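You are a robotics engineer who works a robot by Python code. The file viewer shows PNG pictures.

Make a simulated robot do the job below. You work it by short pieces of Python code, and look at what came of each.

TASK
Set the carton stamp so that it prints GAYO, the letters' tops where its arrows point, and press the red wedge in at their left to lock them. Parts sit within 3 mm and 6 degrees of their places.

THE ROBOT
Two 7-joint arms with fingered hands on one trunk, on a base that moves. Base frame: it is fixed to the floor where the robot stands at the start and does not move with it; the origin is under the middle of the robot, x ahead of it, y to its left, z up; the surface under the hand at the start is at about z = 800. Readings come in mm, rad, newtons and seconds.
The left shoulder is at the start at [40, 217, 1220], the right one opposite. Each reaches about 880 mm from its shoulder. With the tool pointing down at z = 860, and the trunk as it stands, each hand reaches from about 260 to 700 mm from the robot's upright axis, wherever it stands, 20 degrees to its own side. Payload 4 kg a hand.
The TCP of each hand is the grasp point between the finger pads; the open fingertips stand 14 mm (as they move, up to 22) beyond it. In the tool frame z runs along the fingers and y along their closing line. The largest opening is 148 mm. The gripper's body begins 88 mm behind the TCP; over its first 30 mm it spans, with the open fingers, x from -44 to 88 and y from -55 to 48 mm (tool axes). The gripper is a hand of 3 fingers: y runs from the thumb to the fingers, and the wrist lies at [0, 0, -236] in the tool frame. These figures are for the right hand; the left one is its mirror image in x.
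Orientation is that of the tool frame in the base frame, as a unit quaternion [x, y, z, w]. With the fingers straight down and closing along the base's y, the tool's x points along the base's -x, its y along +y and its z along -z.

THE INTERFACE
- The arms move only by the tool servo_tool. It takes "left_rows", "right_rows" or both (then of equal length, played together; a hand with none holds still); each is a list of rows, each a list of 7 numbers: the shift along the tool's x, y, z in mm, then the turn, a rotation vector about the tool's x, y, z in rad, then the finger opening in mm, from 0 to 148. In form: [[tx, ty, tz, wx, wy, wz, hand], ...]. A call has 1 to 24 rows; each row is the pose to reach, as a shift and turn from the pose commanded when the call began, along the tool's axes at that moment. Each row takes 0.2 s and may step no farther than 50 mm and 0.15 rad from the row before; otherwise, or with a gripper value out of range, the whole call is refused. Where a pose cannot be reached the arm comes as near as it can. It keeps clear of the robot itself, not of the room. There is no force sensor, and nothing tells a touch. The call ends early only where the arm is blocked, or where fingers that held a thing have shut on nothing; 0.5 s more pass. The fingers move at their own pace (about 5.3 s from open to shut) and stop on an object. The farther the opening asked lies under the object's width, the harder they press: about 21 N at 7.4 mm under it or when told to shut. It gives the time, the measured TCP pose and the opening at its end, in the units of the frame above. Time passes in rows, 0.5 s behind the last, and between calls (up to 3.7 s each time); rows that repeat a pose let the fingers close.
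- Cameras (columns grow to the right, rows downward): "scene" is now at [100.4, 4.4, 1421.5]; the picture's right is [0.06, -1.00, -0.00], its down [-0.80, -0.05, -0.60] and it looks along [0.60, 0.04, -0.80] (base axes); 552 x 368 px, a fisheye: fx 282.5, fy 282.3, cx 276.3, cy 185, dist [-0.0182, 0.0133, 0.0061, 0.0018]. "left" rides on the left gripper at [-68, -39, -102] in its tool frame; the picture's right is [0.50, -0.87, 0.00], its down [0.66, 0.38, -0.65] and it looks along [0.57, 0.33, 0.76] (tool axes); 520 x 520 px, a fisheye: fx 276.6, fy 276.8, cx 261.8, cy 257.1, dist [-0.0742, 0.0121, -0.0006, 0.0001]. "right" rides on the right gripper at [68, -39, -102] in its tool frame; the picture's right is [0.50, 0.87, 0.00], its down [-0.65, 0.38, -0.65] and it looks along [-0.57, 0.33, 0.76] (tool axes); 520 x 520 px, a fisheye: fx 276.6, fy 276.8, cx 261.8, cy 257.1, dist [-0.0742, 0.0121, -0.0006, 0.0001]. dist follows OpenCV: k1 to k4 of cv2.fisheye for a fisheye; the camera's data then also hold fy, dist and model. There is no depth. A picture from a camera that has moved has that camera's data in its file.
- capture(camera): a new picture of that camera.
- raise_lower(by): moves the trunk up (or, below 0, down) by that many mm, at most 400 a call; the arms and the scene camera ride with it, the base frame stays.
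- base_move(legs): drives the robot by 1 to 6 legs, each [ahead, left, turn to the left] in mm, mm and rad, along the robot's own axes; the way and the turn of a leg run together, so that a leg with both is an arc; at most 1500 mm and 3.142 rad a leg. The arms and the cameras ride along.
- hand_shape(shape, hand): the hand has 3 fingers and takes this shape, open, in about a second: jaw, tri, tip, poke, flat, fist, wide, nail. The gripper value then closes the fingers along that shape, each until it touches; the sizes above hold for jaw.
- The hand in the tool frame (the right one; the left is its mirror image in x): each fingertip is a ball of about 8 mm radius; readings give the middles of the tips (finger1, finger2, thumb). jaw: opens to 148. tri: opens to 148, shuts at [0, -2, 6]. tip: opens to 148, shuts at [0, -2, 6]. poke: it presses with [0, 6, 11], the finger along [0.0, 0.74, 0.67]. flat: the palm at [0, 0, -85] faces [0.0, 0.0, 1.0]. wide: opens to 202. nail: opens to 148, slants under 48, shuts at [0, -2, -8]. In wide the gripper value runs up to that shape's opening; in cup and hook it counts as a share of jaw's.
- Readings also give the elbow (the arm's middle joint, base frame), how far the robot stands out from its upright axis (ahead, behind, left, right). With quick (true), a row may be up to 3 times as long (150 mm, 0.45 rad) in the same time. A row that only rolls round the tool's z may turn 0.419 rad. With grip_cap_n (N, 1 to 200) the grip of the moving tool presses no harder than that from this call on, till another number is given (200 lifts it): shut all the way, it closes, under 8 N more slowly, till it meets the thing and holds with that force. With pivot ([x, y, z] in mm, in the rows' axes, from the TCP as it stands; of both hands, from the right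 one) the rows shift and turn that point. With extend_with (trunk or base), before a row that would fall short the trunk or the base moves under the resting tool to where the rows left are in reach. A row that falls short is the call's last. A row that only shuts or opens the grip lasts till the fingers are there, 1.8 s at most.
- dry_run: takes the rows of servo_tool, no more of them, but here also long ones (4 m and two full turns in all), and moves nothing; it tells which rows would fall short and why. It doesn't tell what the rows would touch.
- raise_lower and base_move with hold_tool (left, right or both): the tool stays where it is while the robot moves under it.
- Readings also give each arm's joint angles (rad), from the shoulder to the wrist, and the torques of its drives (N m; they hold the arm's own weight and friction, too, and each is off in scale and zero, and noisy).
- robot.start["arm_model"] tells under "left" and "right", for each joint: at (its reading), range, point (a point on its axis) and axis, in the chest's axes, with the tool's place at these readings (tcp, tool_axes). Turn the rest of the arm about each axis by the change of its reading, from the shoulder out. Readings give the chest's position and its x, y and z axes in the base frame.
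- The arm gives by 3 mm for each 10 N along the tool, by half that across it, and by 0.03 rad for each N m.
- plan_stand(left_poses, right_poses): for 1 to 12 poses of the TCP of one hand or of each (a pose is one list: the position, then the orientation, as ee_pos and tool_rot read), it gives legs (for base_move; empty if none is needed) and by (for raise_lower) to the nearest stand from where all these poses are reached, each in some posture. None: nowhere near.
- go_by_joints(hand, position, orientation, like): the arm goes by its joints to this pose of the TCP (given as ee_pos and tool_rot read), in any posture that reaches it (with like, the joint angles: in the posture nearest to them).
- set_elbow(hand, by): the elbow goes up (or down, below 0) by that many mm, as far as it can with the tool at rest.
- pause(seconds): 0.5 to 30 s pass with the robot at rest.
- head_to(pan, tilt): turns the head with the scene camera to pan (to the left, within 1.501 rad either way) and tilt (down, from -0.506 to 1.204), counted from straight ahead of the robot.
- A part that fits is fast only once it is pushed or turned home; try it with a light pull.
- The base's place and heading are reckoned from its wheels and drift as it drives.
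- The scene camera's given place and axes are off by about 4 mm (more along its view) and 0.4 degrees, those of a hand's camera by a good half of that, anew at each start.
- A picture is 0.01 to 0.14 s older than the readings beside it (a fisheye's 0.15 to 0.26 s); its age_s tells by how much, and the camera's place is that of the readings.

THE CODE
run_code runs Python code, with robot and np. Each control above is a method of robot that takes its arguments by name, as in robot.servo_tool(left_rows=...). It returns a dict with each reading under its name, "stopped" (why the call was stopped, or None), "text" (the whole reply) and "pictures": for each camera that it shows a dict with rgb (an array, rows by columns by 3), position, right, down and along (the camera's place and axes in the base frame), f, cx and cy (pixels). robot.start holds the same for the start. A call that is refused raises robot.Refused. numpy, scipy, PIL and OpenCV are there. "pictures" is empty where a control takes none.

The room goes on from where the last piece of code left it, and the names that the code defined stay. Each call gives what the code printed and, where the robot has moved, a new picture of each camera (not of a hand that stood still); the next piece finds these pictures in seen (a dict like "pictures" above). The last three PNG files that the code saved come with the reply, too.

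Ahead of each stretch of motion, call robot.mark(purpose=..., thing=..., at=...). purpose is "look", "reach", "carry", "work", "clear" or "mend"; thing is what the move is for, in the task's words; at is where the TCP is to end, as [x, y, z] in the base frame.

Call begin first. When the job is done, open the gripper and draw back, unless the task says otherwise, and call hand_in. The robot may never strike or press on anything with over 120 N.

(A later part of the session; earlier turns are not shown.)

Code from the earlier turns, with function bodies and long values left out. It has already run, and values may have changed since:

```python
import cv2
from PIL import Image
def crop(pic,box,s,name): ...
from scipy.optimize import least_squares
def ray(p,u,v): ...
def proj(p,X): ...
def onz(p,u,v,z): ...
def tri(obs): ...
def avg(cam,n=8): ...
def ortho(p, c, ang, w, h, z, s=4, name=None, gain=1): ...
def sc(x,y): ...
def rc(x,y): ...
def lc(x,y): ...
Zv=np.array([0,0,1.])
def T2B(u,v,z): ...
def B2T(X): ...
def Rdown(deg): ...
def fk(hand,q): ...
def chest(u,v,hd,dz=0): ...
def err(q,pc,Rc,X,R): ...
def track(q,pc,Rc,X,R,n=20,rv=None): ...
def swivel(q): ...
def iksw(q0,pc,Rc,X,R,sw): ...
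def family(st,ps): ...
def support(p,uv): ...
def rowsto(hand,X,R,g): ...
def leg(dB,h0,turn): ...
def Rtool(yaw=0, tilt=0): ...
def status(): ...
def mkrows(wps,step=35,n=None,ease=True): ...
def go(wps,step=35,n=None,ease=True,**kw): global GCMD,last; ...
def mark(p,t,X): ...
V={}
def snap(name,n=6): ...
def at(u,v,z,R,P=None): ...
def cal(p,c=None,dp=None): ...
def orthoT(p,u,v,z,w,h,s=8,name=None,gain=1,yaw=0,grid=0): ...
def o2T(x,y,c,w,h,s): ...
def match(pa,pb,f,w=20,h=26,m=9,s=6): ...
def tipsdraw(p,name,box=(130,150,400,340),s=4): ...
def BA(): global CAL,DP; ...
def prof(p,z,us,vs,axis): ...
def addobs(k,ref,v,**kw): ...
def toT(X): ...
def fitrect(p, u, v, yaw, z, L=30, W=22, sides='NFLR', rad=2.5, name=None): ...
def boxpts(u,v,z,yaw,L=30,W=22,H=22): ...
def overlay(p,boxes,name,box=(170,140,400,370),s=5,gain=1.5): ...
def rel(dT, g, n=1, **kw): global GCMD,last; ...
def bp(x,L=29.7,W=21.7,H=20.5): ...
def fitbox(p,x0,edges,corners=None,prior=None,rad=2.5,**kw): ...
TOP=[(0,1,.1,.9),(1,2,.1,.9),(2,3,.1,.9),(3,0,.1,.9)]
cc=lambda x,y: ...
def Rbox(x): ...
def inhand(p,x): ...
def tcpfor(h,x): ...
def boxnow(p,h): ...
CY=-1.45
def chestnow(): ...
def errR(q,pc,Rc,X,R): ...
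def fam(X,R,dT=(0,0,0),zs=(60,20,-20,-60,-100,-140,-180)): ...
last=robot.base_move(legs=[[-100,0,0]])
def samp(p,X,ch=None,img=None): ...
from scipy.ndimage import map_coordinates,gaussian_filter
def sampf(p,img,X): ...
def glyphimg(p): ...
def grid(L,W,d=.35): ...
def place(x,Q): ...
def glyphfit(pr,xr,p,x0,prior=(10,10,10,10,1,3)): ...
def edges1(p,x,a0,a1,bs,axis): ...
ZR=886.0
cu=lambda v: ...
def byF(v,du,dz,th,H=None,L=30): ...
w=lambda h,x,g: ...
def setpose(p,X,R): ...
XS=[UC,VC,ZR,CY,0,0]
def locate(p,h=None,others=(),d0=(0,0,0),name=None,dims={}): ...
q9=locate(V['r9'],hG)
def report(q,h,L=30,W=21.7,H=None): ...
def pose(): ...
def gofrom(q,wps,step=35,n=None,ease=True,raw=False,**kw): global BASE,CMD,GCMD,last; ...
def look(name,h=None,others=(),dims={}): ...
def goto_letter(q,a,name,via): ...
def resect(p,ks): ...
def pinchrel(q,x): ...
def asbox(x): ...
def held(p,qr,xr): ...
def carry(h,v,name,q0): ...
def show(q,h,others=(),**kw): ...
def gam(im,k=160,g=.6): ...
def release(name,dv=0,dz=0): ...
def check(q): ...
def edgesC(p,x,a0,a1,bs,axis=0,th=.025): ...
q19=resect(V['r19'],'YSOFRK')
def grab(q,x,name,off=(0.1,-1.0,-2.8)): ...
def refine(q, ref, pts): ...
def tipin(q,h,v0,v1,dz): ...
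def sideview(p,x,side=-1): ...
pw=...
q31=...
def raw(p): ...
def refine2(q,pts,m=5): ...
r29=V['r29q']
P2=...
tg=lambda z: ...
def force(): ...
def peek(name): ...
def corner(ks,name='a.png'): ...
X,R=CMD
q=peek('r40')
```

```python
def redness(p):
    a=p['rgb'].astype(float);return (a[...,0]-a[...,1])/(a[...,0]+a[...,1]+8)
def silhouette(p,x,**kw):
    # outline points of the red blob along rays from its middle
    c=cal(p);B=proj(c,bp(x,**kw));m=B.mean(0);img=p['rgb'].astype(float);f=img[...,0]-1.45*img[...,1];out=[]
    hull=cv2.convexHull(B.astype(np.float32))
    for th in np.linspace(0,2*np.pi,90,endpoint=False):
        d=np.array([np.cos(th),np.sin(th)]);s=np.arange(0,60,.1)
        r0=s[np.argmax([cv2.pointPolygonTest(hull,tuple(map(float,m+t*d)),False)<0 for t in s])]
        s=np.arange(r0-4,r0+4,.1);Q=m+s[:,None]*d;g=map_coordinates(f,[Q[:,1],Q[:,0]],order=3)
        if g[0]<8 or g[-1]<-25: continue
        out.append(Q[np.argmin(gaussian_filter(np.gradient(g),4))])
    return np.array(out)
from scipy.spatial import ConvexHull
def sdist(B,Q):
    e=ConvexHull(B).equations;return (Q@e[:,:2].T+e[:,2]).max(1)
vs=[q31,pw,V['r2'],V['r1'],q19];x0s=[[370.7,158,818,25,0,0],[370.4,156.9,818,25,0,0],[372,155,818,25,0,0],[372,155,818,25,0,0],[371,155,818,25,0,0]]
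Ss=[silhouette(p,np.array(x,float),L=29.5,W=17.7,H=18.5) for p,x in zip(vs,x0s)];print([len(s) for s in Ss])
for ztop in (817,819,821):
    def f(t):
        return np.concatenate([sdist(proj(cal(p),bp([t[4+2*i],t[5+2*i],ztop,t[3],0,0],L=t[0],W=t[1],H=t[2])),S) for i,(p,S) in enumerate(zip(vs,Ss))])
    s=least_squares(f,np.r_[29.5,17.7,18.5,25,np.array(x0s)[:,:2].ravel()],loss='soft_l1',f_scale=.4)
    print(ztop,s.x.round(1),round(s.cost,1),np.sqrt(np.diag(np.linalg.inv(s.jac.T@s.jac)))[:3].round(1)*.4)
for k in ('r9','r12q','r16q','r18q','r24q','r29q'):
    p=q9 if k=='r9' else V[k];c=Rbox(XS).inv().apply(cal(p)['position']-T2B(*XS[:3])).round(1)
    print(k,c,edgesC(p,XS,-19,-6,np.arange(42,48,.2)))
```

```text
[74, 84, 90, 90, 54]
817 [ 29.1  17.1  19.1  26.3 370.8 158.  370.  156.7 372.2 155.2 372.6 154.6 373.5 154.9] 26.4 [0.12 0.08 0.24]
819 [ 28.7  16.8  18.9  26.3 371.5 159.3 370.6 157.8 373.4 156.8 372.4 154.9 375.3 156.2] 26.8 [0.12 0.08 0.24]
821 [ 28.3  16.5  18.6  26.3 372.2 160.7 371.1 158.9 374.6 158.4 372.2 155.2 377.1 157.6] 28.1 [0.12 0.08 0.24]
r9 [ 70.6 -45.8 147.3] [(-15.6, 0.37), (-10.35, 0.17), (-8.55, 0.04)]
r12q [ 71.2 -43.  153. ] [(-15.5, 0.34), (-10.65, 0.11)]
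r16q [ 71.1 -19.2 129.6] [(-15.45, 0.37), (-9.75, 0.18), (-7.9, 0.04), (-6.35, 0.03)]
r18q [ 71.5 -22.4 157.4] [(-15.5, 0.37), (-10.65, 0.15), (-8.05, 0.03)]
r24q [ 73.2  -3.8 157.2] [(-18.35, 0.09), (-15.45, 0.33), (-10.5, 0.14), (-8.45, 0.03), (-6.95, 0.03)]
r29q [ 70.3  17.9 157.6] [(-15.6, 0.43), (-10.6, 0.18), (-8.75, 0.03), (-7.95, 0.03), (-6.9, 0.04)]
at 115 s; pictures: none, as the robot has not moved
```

```python
X,R=CMD
mark('work','red wedge',X+T2B(0,0,-7))
gofrom(CMD,[(X+T2B(0,0,-7)*s,R,0) for s in (.33,.66,1)],raw=True);force()
q=peek('r41');V['r41q']=q;corner(['r40q','r41q'],'b.png')
```

```text
t 115.4 stopped None tcp [426.8 377.9 914. ] yaw 0.1 pitch -0.9 tilt -3.5 gap 0.0 [[4.6, 4.5, 4.4], [-4.7, 4.1, 5.1], [-0.2, -4.8, 6.2]]
  q [1.381, 0.714, -1.747, 1.304, -2.032, 1.529, 0.12] tau [-3.36, -2.76, -3.15, 4.12, 0.61, -0.92, -0.32] elbow [ 553.6  158.3 1237.8] chest [17.5, -192.9, 1300.7]
force of the hand [ -4.9   1.4 -34.2]
refine 2 [0.15 2.31 0.74] [-0.2 -0.3  0.2  0.8]
refine 2 [0.04 0.08 0.11] [-0.1 -0.3  0.1  0.9]
[-0.7  5.1 21.2]
[432.6 375.5 909.3]
[423.3 375.8 908.8]
[427.7 384.6 907.1]
r40q [ 500.2  425.8 1014.7]
r41q [ 500.1  425.7 1014.2]
at 115 s; pictures: scene, a.png, c.png, b.png
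```

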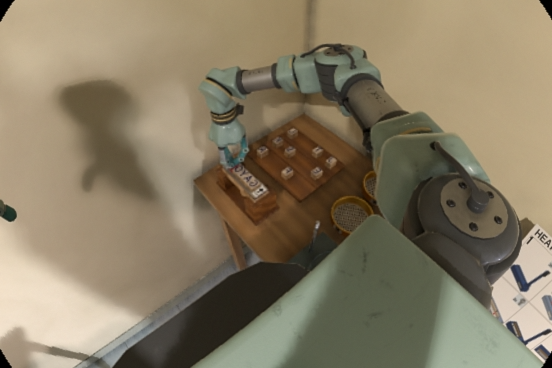

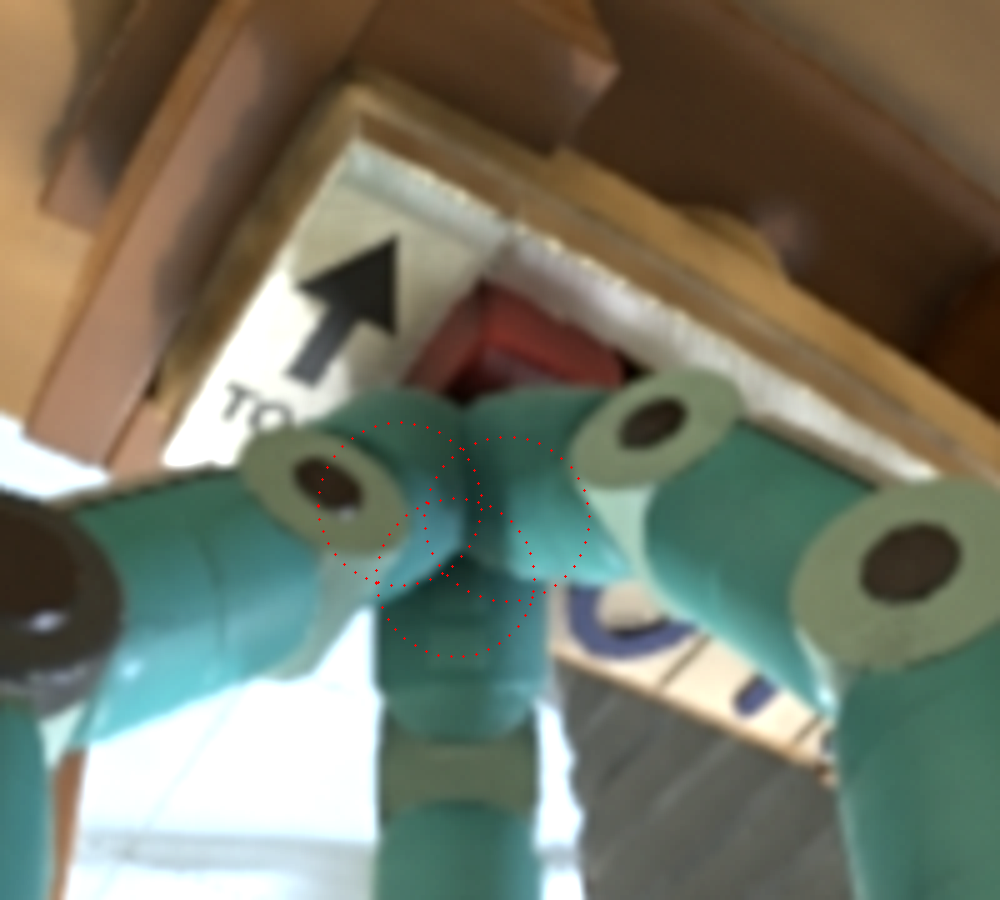

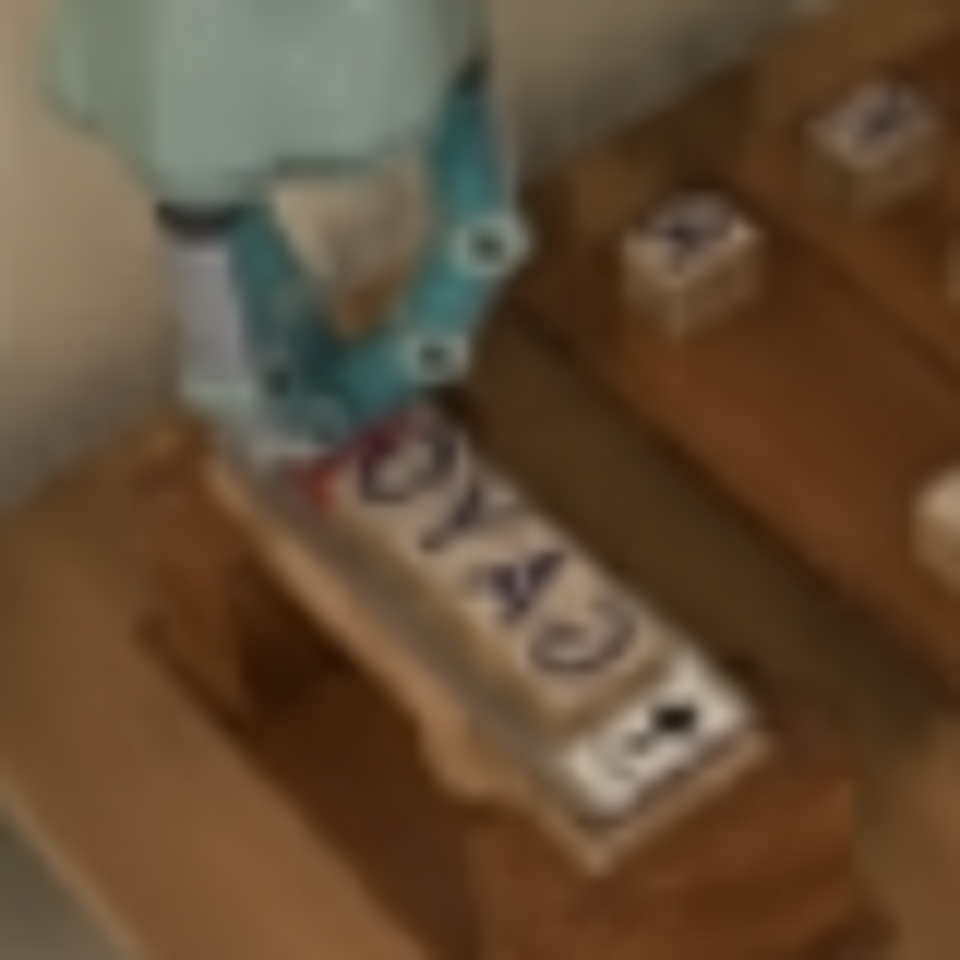

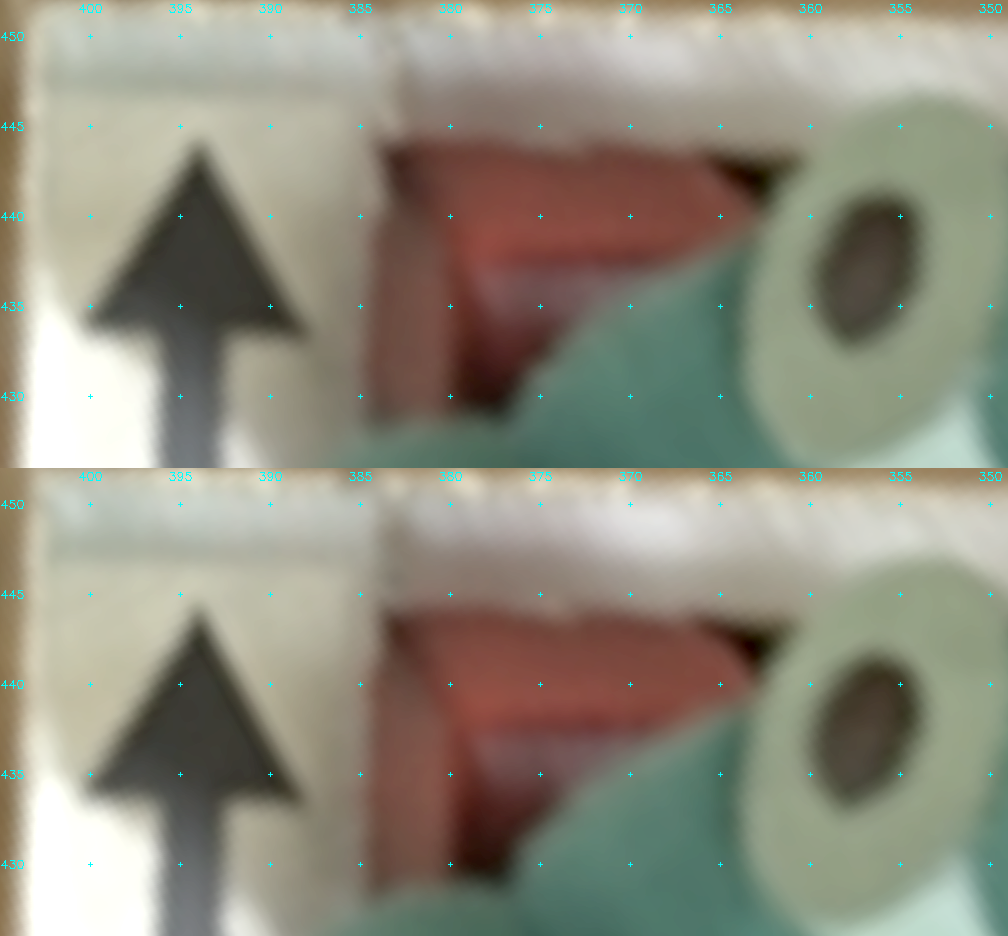

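```python
X,R=CMD
mark('work','red wedge',X+T2B(0,9,33))
gofrom(CMD,[(X+T2B(0,1,8),R,0),(X+T2B(0,2.3,16),R,0),(X+T2B(0,3.5,24),R,0),(X+T2B(0,4,30),R,0),(X+T2B(0,5,33),R,14),(X+T2B(0,7,33),R,30),(X+T2B(0,9,33),R,46),(X+T2B(0,9,33),R,46)],raw=True)
p=snap('r42');q=refine2(raw(p),P2+[(r29,[425,352.4,900.5],18,22)]);print(toT(q['X']-CMD[0]).round(1),B2T(cal(q)['position']));V['r42q']=q
Image.fromarray(np.vstack([gam(orthoT(cal(V[k]),428,355,ZR,110,52,10,None,1,grid=5),220,.7) for k in ('r36q','r42q')])).save('b.png')
for t in p['tips']: print(B2T(q['X']+q['R'].apply(t)))
```

```text
t 117.4 stopped None tcp [427.8 382.1 924.7] yaw 0.4 pitch -1.0 tilt -4.6 gap 46.1 [[25.4, 14.7, 6.5], [-25.7, 15.3, 5.5], [-0.3, -30.7, 6.3]]
  q [1.412, 0.714, -1.756, 1.311, -2.021, 1.569, 0.101] tau [12.62, 1.15, 6.29, 2.53, 0.16, -0.07, -0.25] elbow [ 553.7  161.6 1247.1] chest [22.7, -187.6, 1299.7]
refine 5 [-0.71  2.71  0.22] [ 0.1 -0.3 -0.9 -0.   0.1  0.2  0.8  0.6 -0.1 -0.1]
refine 5 [-0.01  0.01  0.01] [ 0.2 -0.3 -1.  -0.   0.1  0.2  0.8  0.6 -0.2 -0.1]
[-0.9 -0.3 -1.6] [ 499.7  431.7 1023.5]
[453.3 368.9 918.1]
[402.2 368.  919.9]
[427.2 413.9 915. ]
at 117 s; pictures: scene, right, left, b.png
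```

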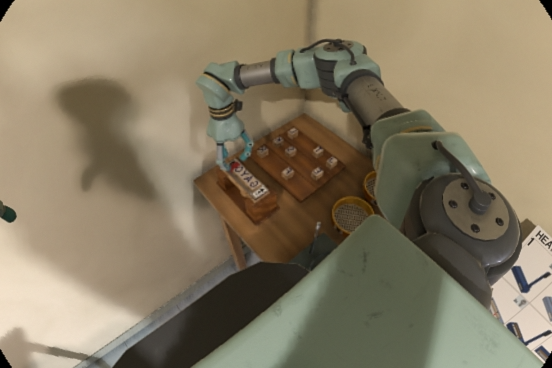

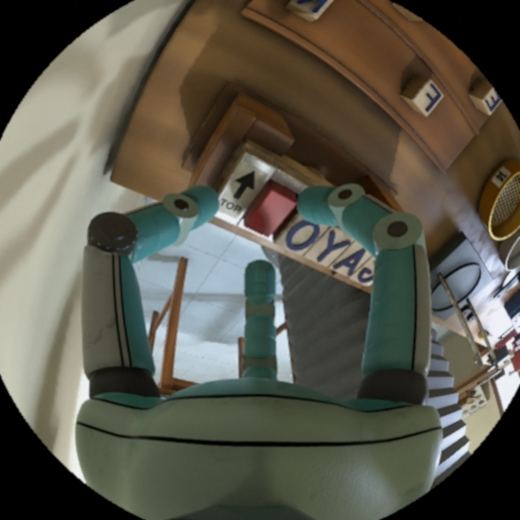

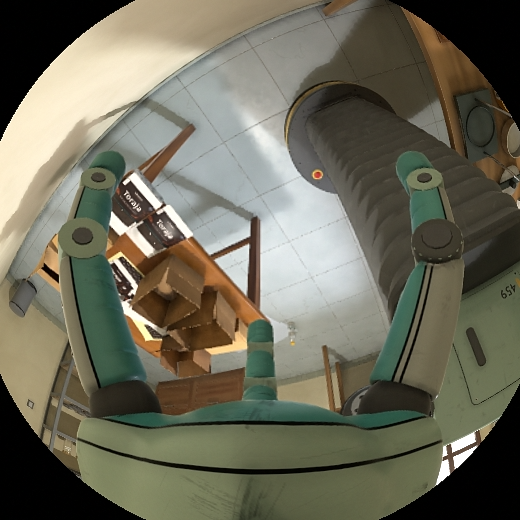

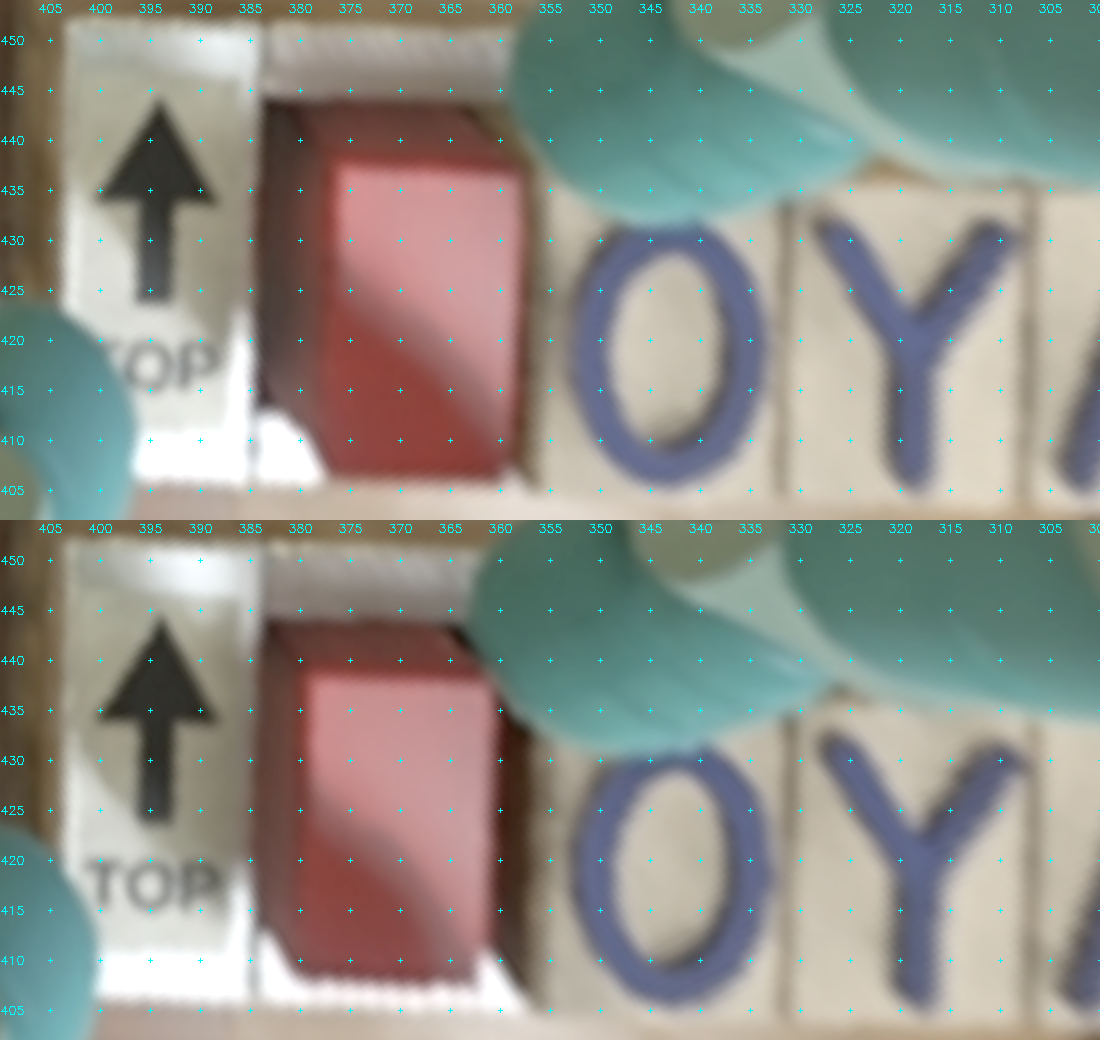

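```python
Rp=Rtool(CY,4);Xp=at(cu(374.5)+.3,374.3,898.5,Rp)
mark('work','red wedge',Xp)
gofrom(q,[(Xp+Zv*12,Rp,46),(Xp,Rp,46)],step=6)
p=snap('r43');q=refine2(raw(p),P2+[(r29,[425,352.4,900.5],18,22)]);print(toT(q['X']-CMD[0]).round(1));V['r43q']=q
for t in p['tips']: print(B2T(q['X']+q['R'].apply(t)))
tipsdraw(q,'a.png',(170,130,370,310),5)
```

```text
t 118.8 stopped None tcp [429.1 385.2 904.6] yaw -1.5 pitch -0.3 tilt 4.0 gap 46.6 [[26.3, 15.3, 5.4], [-26.6, 15.9, 6.3], [-0.3, -30.7, 6.3]]
  q [1.353, 0.78, -1.723, 1.456, -2.149, 1.414, 0.321] tau [11.47, 2.5, 6.4, 3.52, 0.01, -0.23, -0.21] elbow [ 568.5  143.3 1233.9] chest [22.7, -187.6, 1299.7]
refine 5 [-0.17  1.31  0.88] [ 0.3 -0.7 -1.8  0.3  0.1  0.2  0.9  0.7 -0.3 -0.4]
refine 5 [0.11 0.1  0.14] [ 0.3 -0.6 -1.8  0.2  0.1  0.2  0.8  0.9 -0.2 -0.4]
[ 0.6 -0.3  0.1]
[455.7 371.1 899. ]
[402.8 372.  898.2]
[430.3 417.7 901.4]
at 119 s; pictures: scene, right, a.png
```

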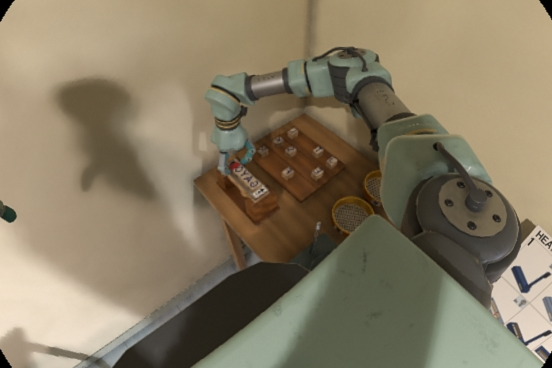

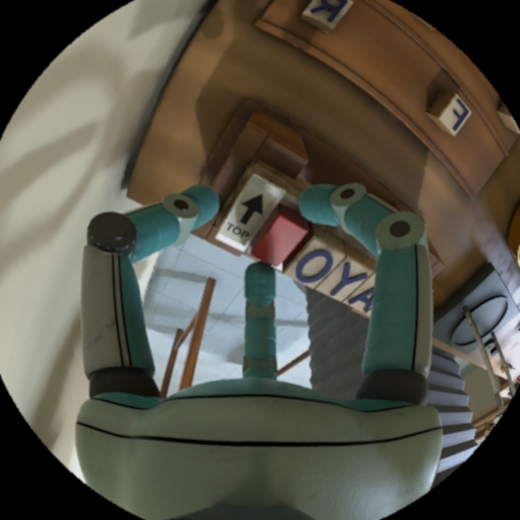

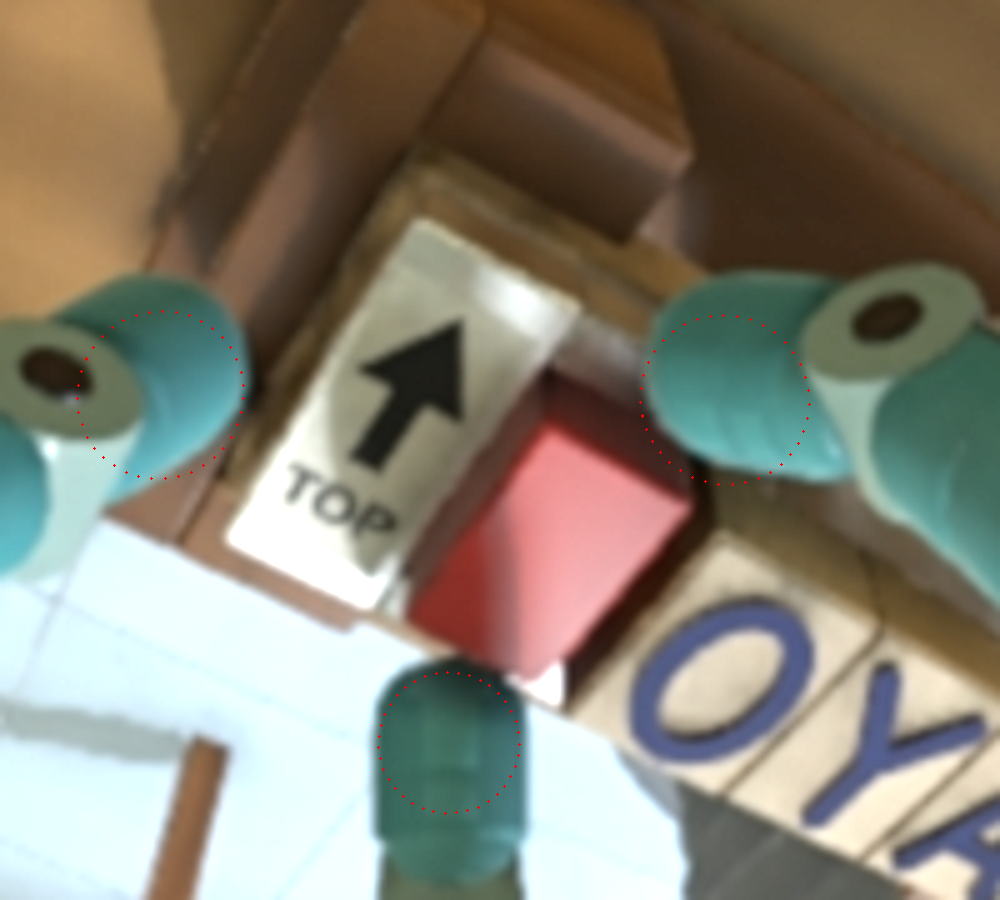

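```python
X,R=CMD;X1=X+T2B(-.5,-1.5,-1.5);tau0=np.array(last['right_joint torques'])
gofrom(CMD,[((X+X1)/2,R,39),(X1,R,30),(X1,R,24),(X1,R,24)],raw=True,grip_cap_n=8);force()
P3=[(r29,[438.5,394.3,ZR+.2],14,12)]+P2[1:]+[(r29,[425,352.4,900.5],18,22)]
V['r44q']=refine2(raw(snap('r44')),P3)
gofrom(CMD,[(X1+Zv*2,R,24),(X1+Zv*4.5,R,24)],raw=True);force()
V['r45q']=refine2(raw(snap('r45')),P3)
for k in ('r43q','r44q','r45q'): print(k,B2T(V[k]['X']),[B2T(V[k]['X']+V[k]['R'].apply(t)) for t in V[k]['tips']])
Image.fromarray(np.hstack([gam(orthoT(cal(V[k]),428,372,ZR,56,76,8,None,1,grid=5),220,.7) for k in ('r43q','r44q','r45q')])).save('b.png')
tipsdraw(V['r45q'],'a.png',(170,130,370,310),5)
```

```text
t 124.5 stopped None tcp [428.6 382.5 904.5] yaw -1.6 pitch -0.2 tilt 3.7 gap 35.4 [[19.9, 8.6, 4.5], [-22.1, 9.8, 5.0], [0.0, -19.0, 3.3]]
  q [1.349, 0.782, -1.723, 1.459, -2.15, 1.414, 0.325] tau [12.69, 2.55, 6.42, 2.28, -0.37, -0.61, -0.28] elbow [ 574.3  141.3 1232.1] chest [20.9, -188.6, 1300.5]
force of the hand [0.8 2.2 0.1]
refine 5 [-0.87  0.86  0.14] [ 0.7 -0.3 -1.9  0.4  0.   0.4 -0.  -0.  -0.  -0.3]
refine 5 [ 0.02  0.   -0.03] [ 0.7 -0.4 -1.8  0.5 -0.   0.4 -0.1 -0.1  0.  -0.2]
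t 125.7 stopped None tcp [428.8 383.  909.6] yaw -1.6 pitch -0.1 tilt 3.8 gap 35.4 [[19.9, 8.6, 4.5], [-21.2, 10.0, 5.5], [0.0, -19.0, 3.3]]
  q [1.356, 0.784, -1.723, 1.464, -2.15, 1.421, 0.323] tau [13.03, 2.7, 6.69, 3.45, -0.12, -0.29, -0.23] elbow [ 571.8  143.8 1238.6] chest [22.5, -187.4, 1299.9]
force of the hand [0.4 0.2 2.4]
refine 5 [-0.33  1.28 -0.37] [ 0.6 -0.2 -1.4  0.3  0.2  0.3 -0.2 -0.1 -0.1 -0.2]
refine 5 [-0.01  0.04  0.05] [ 0.6 -0.1 -1.4  0.2  0.3  0.2 -0.1 -0.2 -0.1 -0.1]
r43q [429.8 386.7 905.5] [array([455.7, 371.1, 899. ]), array([402.8, 372. , 898.2]), array([430.3, 417.7, 901.4])]
r44q [429.  383.1 904. ] [array([448.6, 374.3, 898.9]), array([406.6, 374.3, 898.4]), array([429.5, 402.3, 901.9])]
r45q [429.3 384.3 907.4] [array([448.9, 375.4, 902.3]), array([407.8, 375.3, 901.2]), array([429.8, 403.4, 905.3])]
at 126 s; pictures: scene, right, b.png, a.png
```

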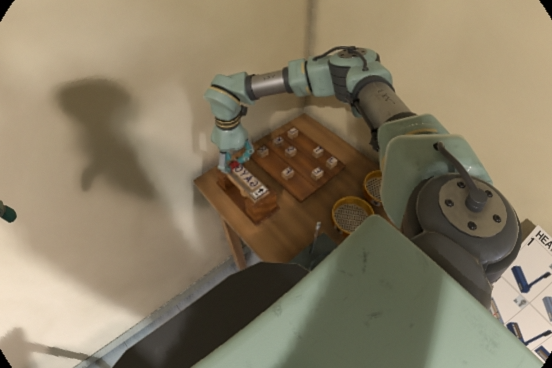

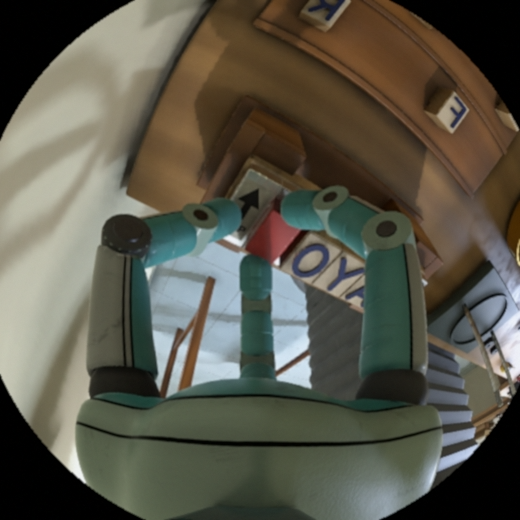

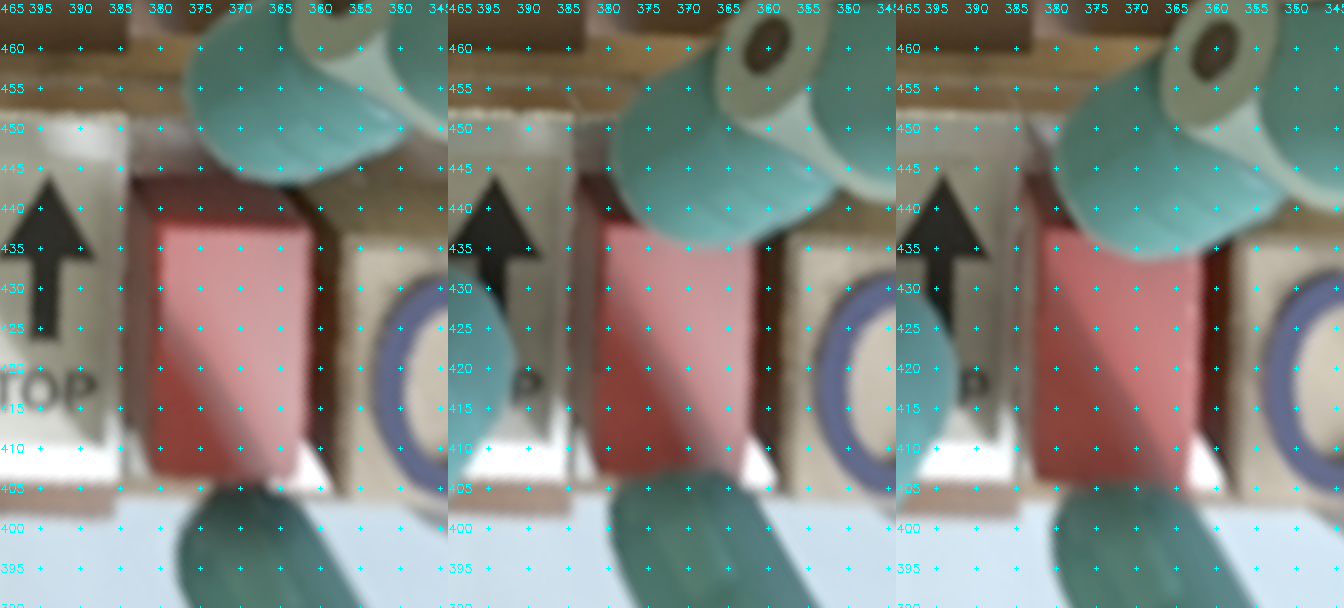

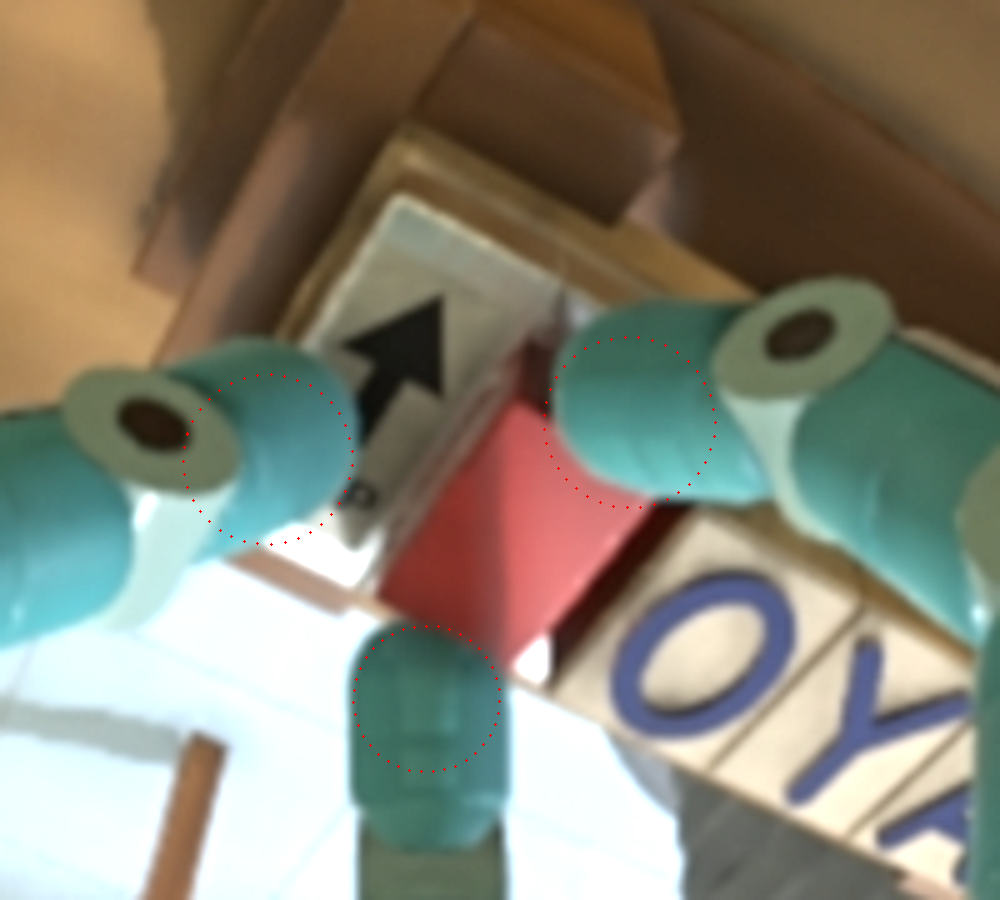

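```python
WD=dict(L=29.4,W=17.5,H=20)
def rawrow(ks,name,box=(225,180,325,290),s=5):
    Image.fromarray(np.hstack([gam(np.array(Image.fromarray(V[k]['rgb']).crop(box).resize(((box[2]-box[0])*s,(box[3]-box[1])*s),Image.BICUBIC)),230,.7) for k in ks])).save(name)
rawrow(['r43q','r44q','r45q'],'a.png')
E3=[(0,1,.03,.2),(1,2,.15,.9),(2,3,.03,.2),(2,3,.75,.95),(3,0,.1,.9),(0,4,.05,.4),(3,7,.05,.4)]
for k in ('r36q','r42q','r43q'): print(k,end=' ');fitbox(V[k],[428.3,374 if k!='r36q' else 372,896.3,CY,0,0],TOP+E3[-2:],prior=[2,3,2,5,3,8],**WD)
for k in ('r44q','r45q'): print(k,end=' ');fitbox(V[k],[428.3,375,896.5,CY,0,0],E3,prior=[1,3,2,5,3,8],**WD)
Image.fromarray(np.hstack([gam(orthoT(cal(V[k]),428,373,ZR,32,52,15,None,1),200,.6) for k in ('r43q','r44q','r45q')])).save('b.png')
```

```text
r36q box u,v,z,yaw,pitch,roll [425.9 371.4 894.1  -3.5  -0.5   0.7] sd [0.5 0.4 0.9 0.4 0.8 0.8] rms 0.44 80
r42q box u,v,z,yaw,pitch,roll [426.5 373.4 892.9  -2.6  -1.5   0.7] sd [0.5 0.4 0.8 0.4 0.7 0.7] rms 0.42 80
r43q box u,v,z,yaw,pitch,roll [426.3 373.8 893.7  -2.1   0.9   1.7] sd [0.5 0.3 0.8 0.4 0.8 0.9] rms 0.57 85
r44q box u,v,z,yaw,pitch,roll [428.  374.7 895.3  -1.8  -2.3   3.1] sd [0.6 0.3 0.8 0.4 0.8 1. ] rms 0.51 63
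r45q box u,v,z,yaw,pitch,roll [430.5 377.7 901.5  -1.   -4.6  -3.5] sd [0.6 0.2 0.8 0.4 0.7 1.3] rms 0.67 56
at 126 s; pictures: a.png, b.png
```

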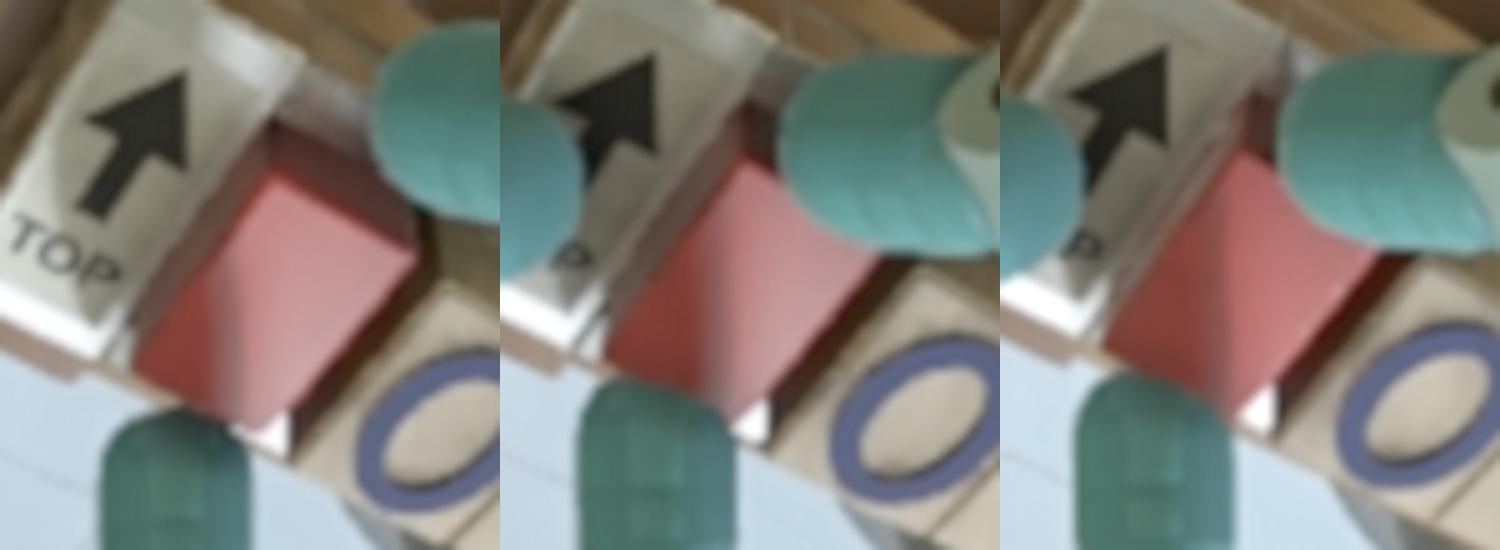

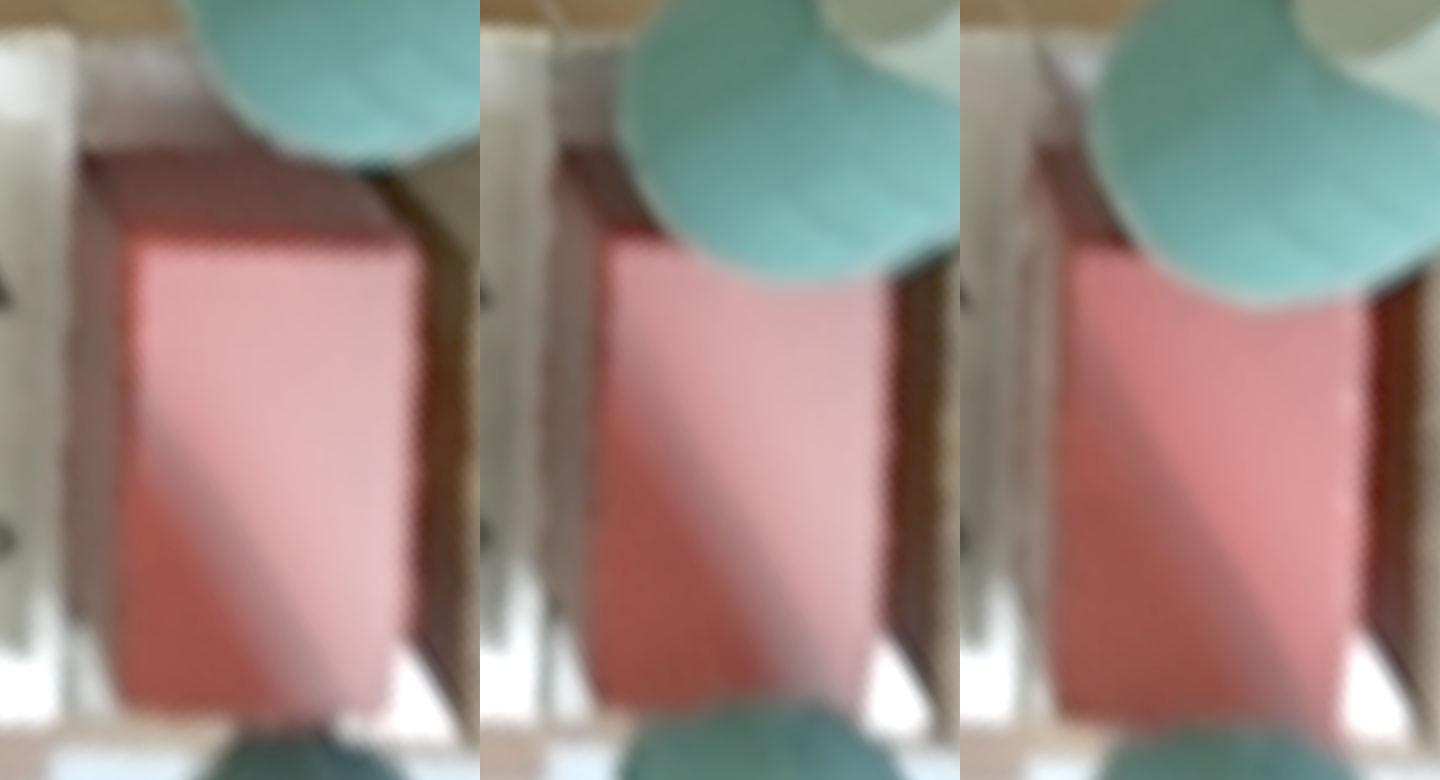

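```python
X,R=CMD
mark('work','red wedge',X+T2B(0,-1.8,3))
gofrom(CMD,[(X+T2B(0,-1.5,1),R,24),(X+T2B(0,-1.8,3),R,24)],raw=True);force()
V['r46q']=refine2(raw(snap('r46')),P3)
k='r46q';print(k,B2T(V[k]['X']),[B2T(V[k]['X']+V[k]['R'].apply(t)) for t in V[k]['tips']])
rawrow(['r44q','r45q','r46q'],'a.png')
Image.fromarray(np.hstack([gam(orthoT(cal(V[k]),428,373,ZR,32,52,15,None,1),200,.6) for k in ('r43q','r45q','r46q')])).save('b.png')
```

```text
t 126.5 stopped None tcp [429.4 381.9 912.5] yaw -1.5 pitch -0.1 tilt 3.9 gap 35.2 [[20.5, 7.7, 3.1], [-20.5, 9.2, 5.1], [0.0, -19.0, 3.3]]
  q [1.363, 0.791, -1.723, 1.478, -2.152, 1.426, 0.328] tau [12.58, 2.33, 6.52, 3.79, 0.02, -0.1, -0.21] elbow [ 572.2  137.6 1239.8] chest [22.5, -187.4, 1299.9]
force of the hand [ 0.1 -0.6  2.2]
refine 5 [-1.17  0.83 -0.93] [ 0.3 -0.3 -1.   0.1  0.2  0.3  0.1  0.3 -0.2 -0.2]
refine 5 [-0.04  0.05  0.03] [ 0.3 -0.3 -1.   0.1  0.2  0.3  0.1  0.3 -0.2 -0.2]
r46q [429.  382.8 910.2] [array([449.3, 374.8, 906.6]), array([408.3, 374.5, 904.5]), array([429.5, 402. , 908.2])]
at 127 s; pictures: scene, right, a.png, b.png
```

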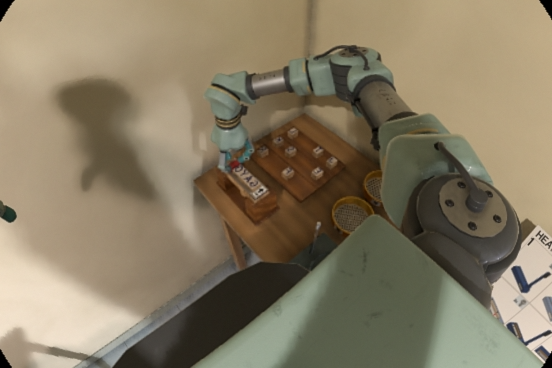

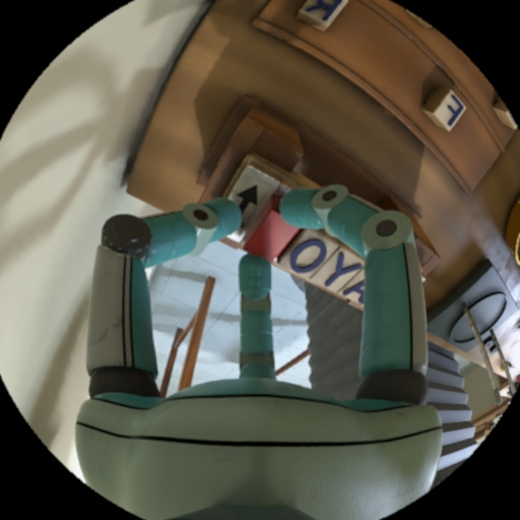

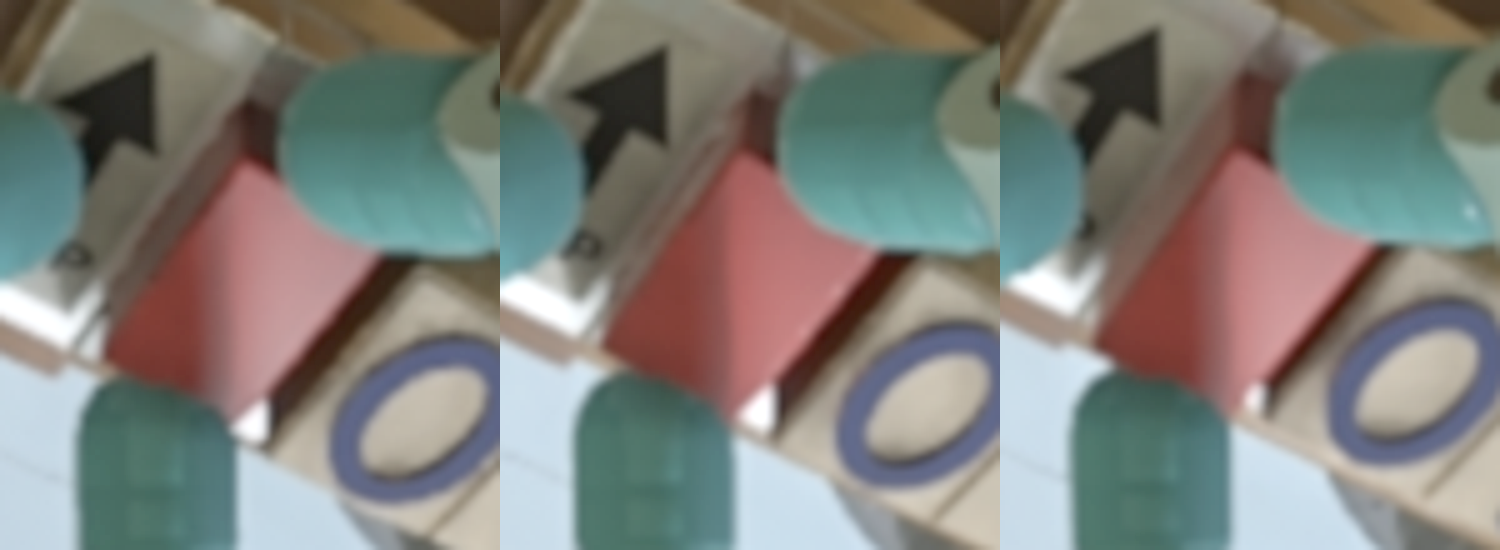

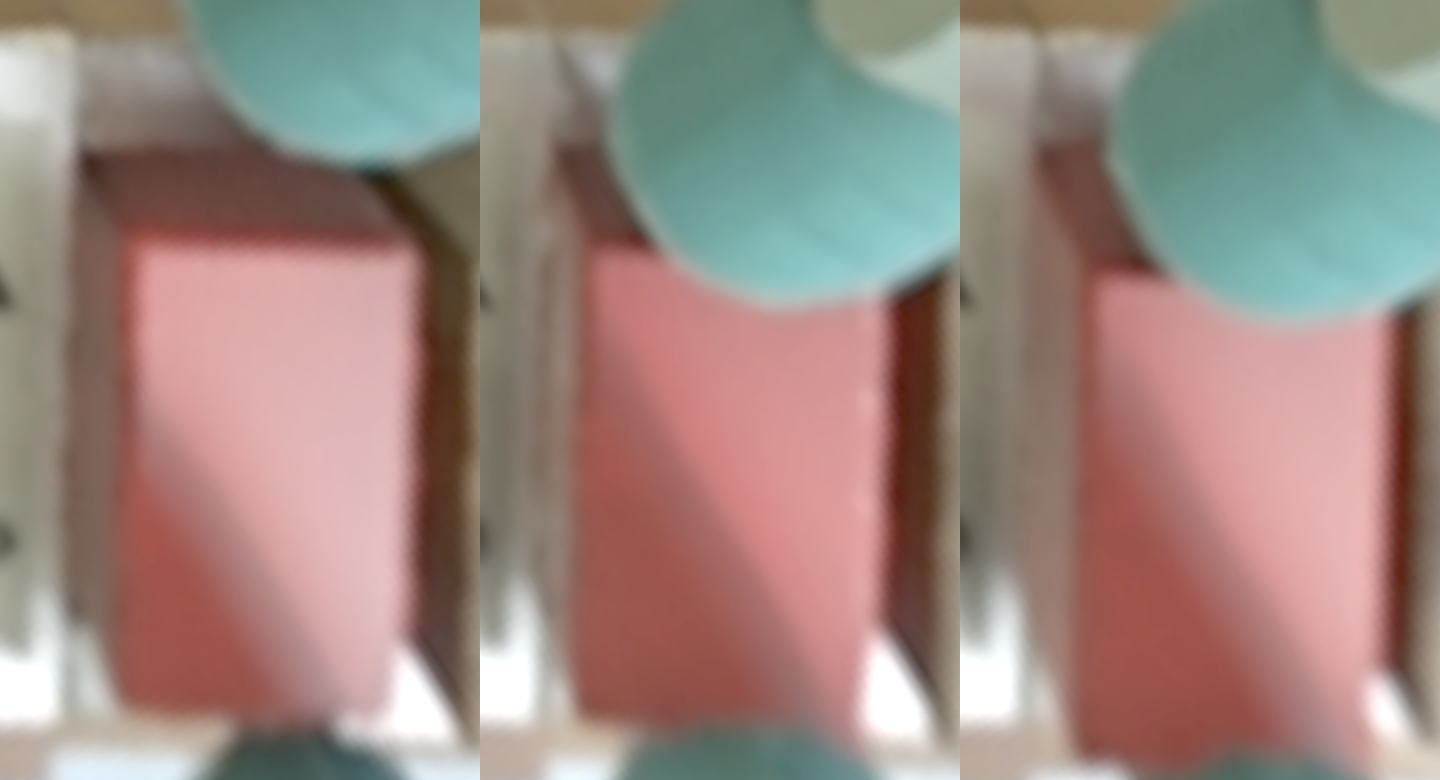

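```python
X,R=CMD
mark('mend','red wedge',X+T2B(0,-1,26))
gofrom(CMD,[(X+T2B(0,-.8,3),R,24),(X+T2B(0,-1,8),R,24),(X+T2B(0,-1,14),R,24),(X+T2B(0,-1,21),R,24),(X+T2B(0,-1,26),R,24)],raw=True);force()
q=refine2(raw(snap('r47')),P2);V['r47q']=q
m=toT(q['X']+q['R'].apply(q['tips'][:2].mean(0)));print(m.round(1))
E4=[(0,1,.03,.2),(1,2,.15,.9),(2,3,.05,.95),(3,0,.1,.9),(0,4,.1,.9),(3,7,.1,.85),(7,4,.3,.95)]
xh=fitbox(q,[m[0],m[1],m[2]-4.5,CY,0,0],E4,prior=[1,3,2,5,3,8],rad=4,**WD)
overlay(q,[bp(xh,**WD)]*2,'a.png',(200,130,340,280),7,1.4)
crop(avg('scene',12),(205,130,285,210),12,'c.png')
```

```text
t 127.9 stopped None tcp [428.6 380.2 937.3] yaw -1.6 pitch -0.1 tilt 3.9 gap 35.2 [[21.1, 7.8, 4.2], [-21.7, 9.5, 3.6], [0.0, -19.0, 3.3]]
  q [1.426, 0.806, -1.751, 1.52, -2.129, 1.457, 0.332] tau [12.56, 1.9, 6.51, 3.13, 0.15, -0.09, -0.27] elbow [ 579.1  138.3 1255.7] chest [22.2, -189.3, 1301.2]
force of the hand [-0.3 -0.7  2.1]
refine 4 [ 0.19  1.27 -0.29] [-0.   0.3 -0.2 -0.3  0.3  0.1 -0.1 -0.2]
refine 4 [0.   0.01 0.01] [ 0.   0.3 -0.3 -0.3  0.4  0.1 -0.  -0.1]
[428.6 373.  930.8]
box u,v,z,yaw,pitch,roll [429.9 375.5 928.   -0.7  -2.2   0.3] sd [0.3 0.1 0.5 0.2 0.7 0.2] rms 0.64 111
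at 129 s; pictures: scene, right, a.png, c.png
```

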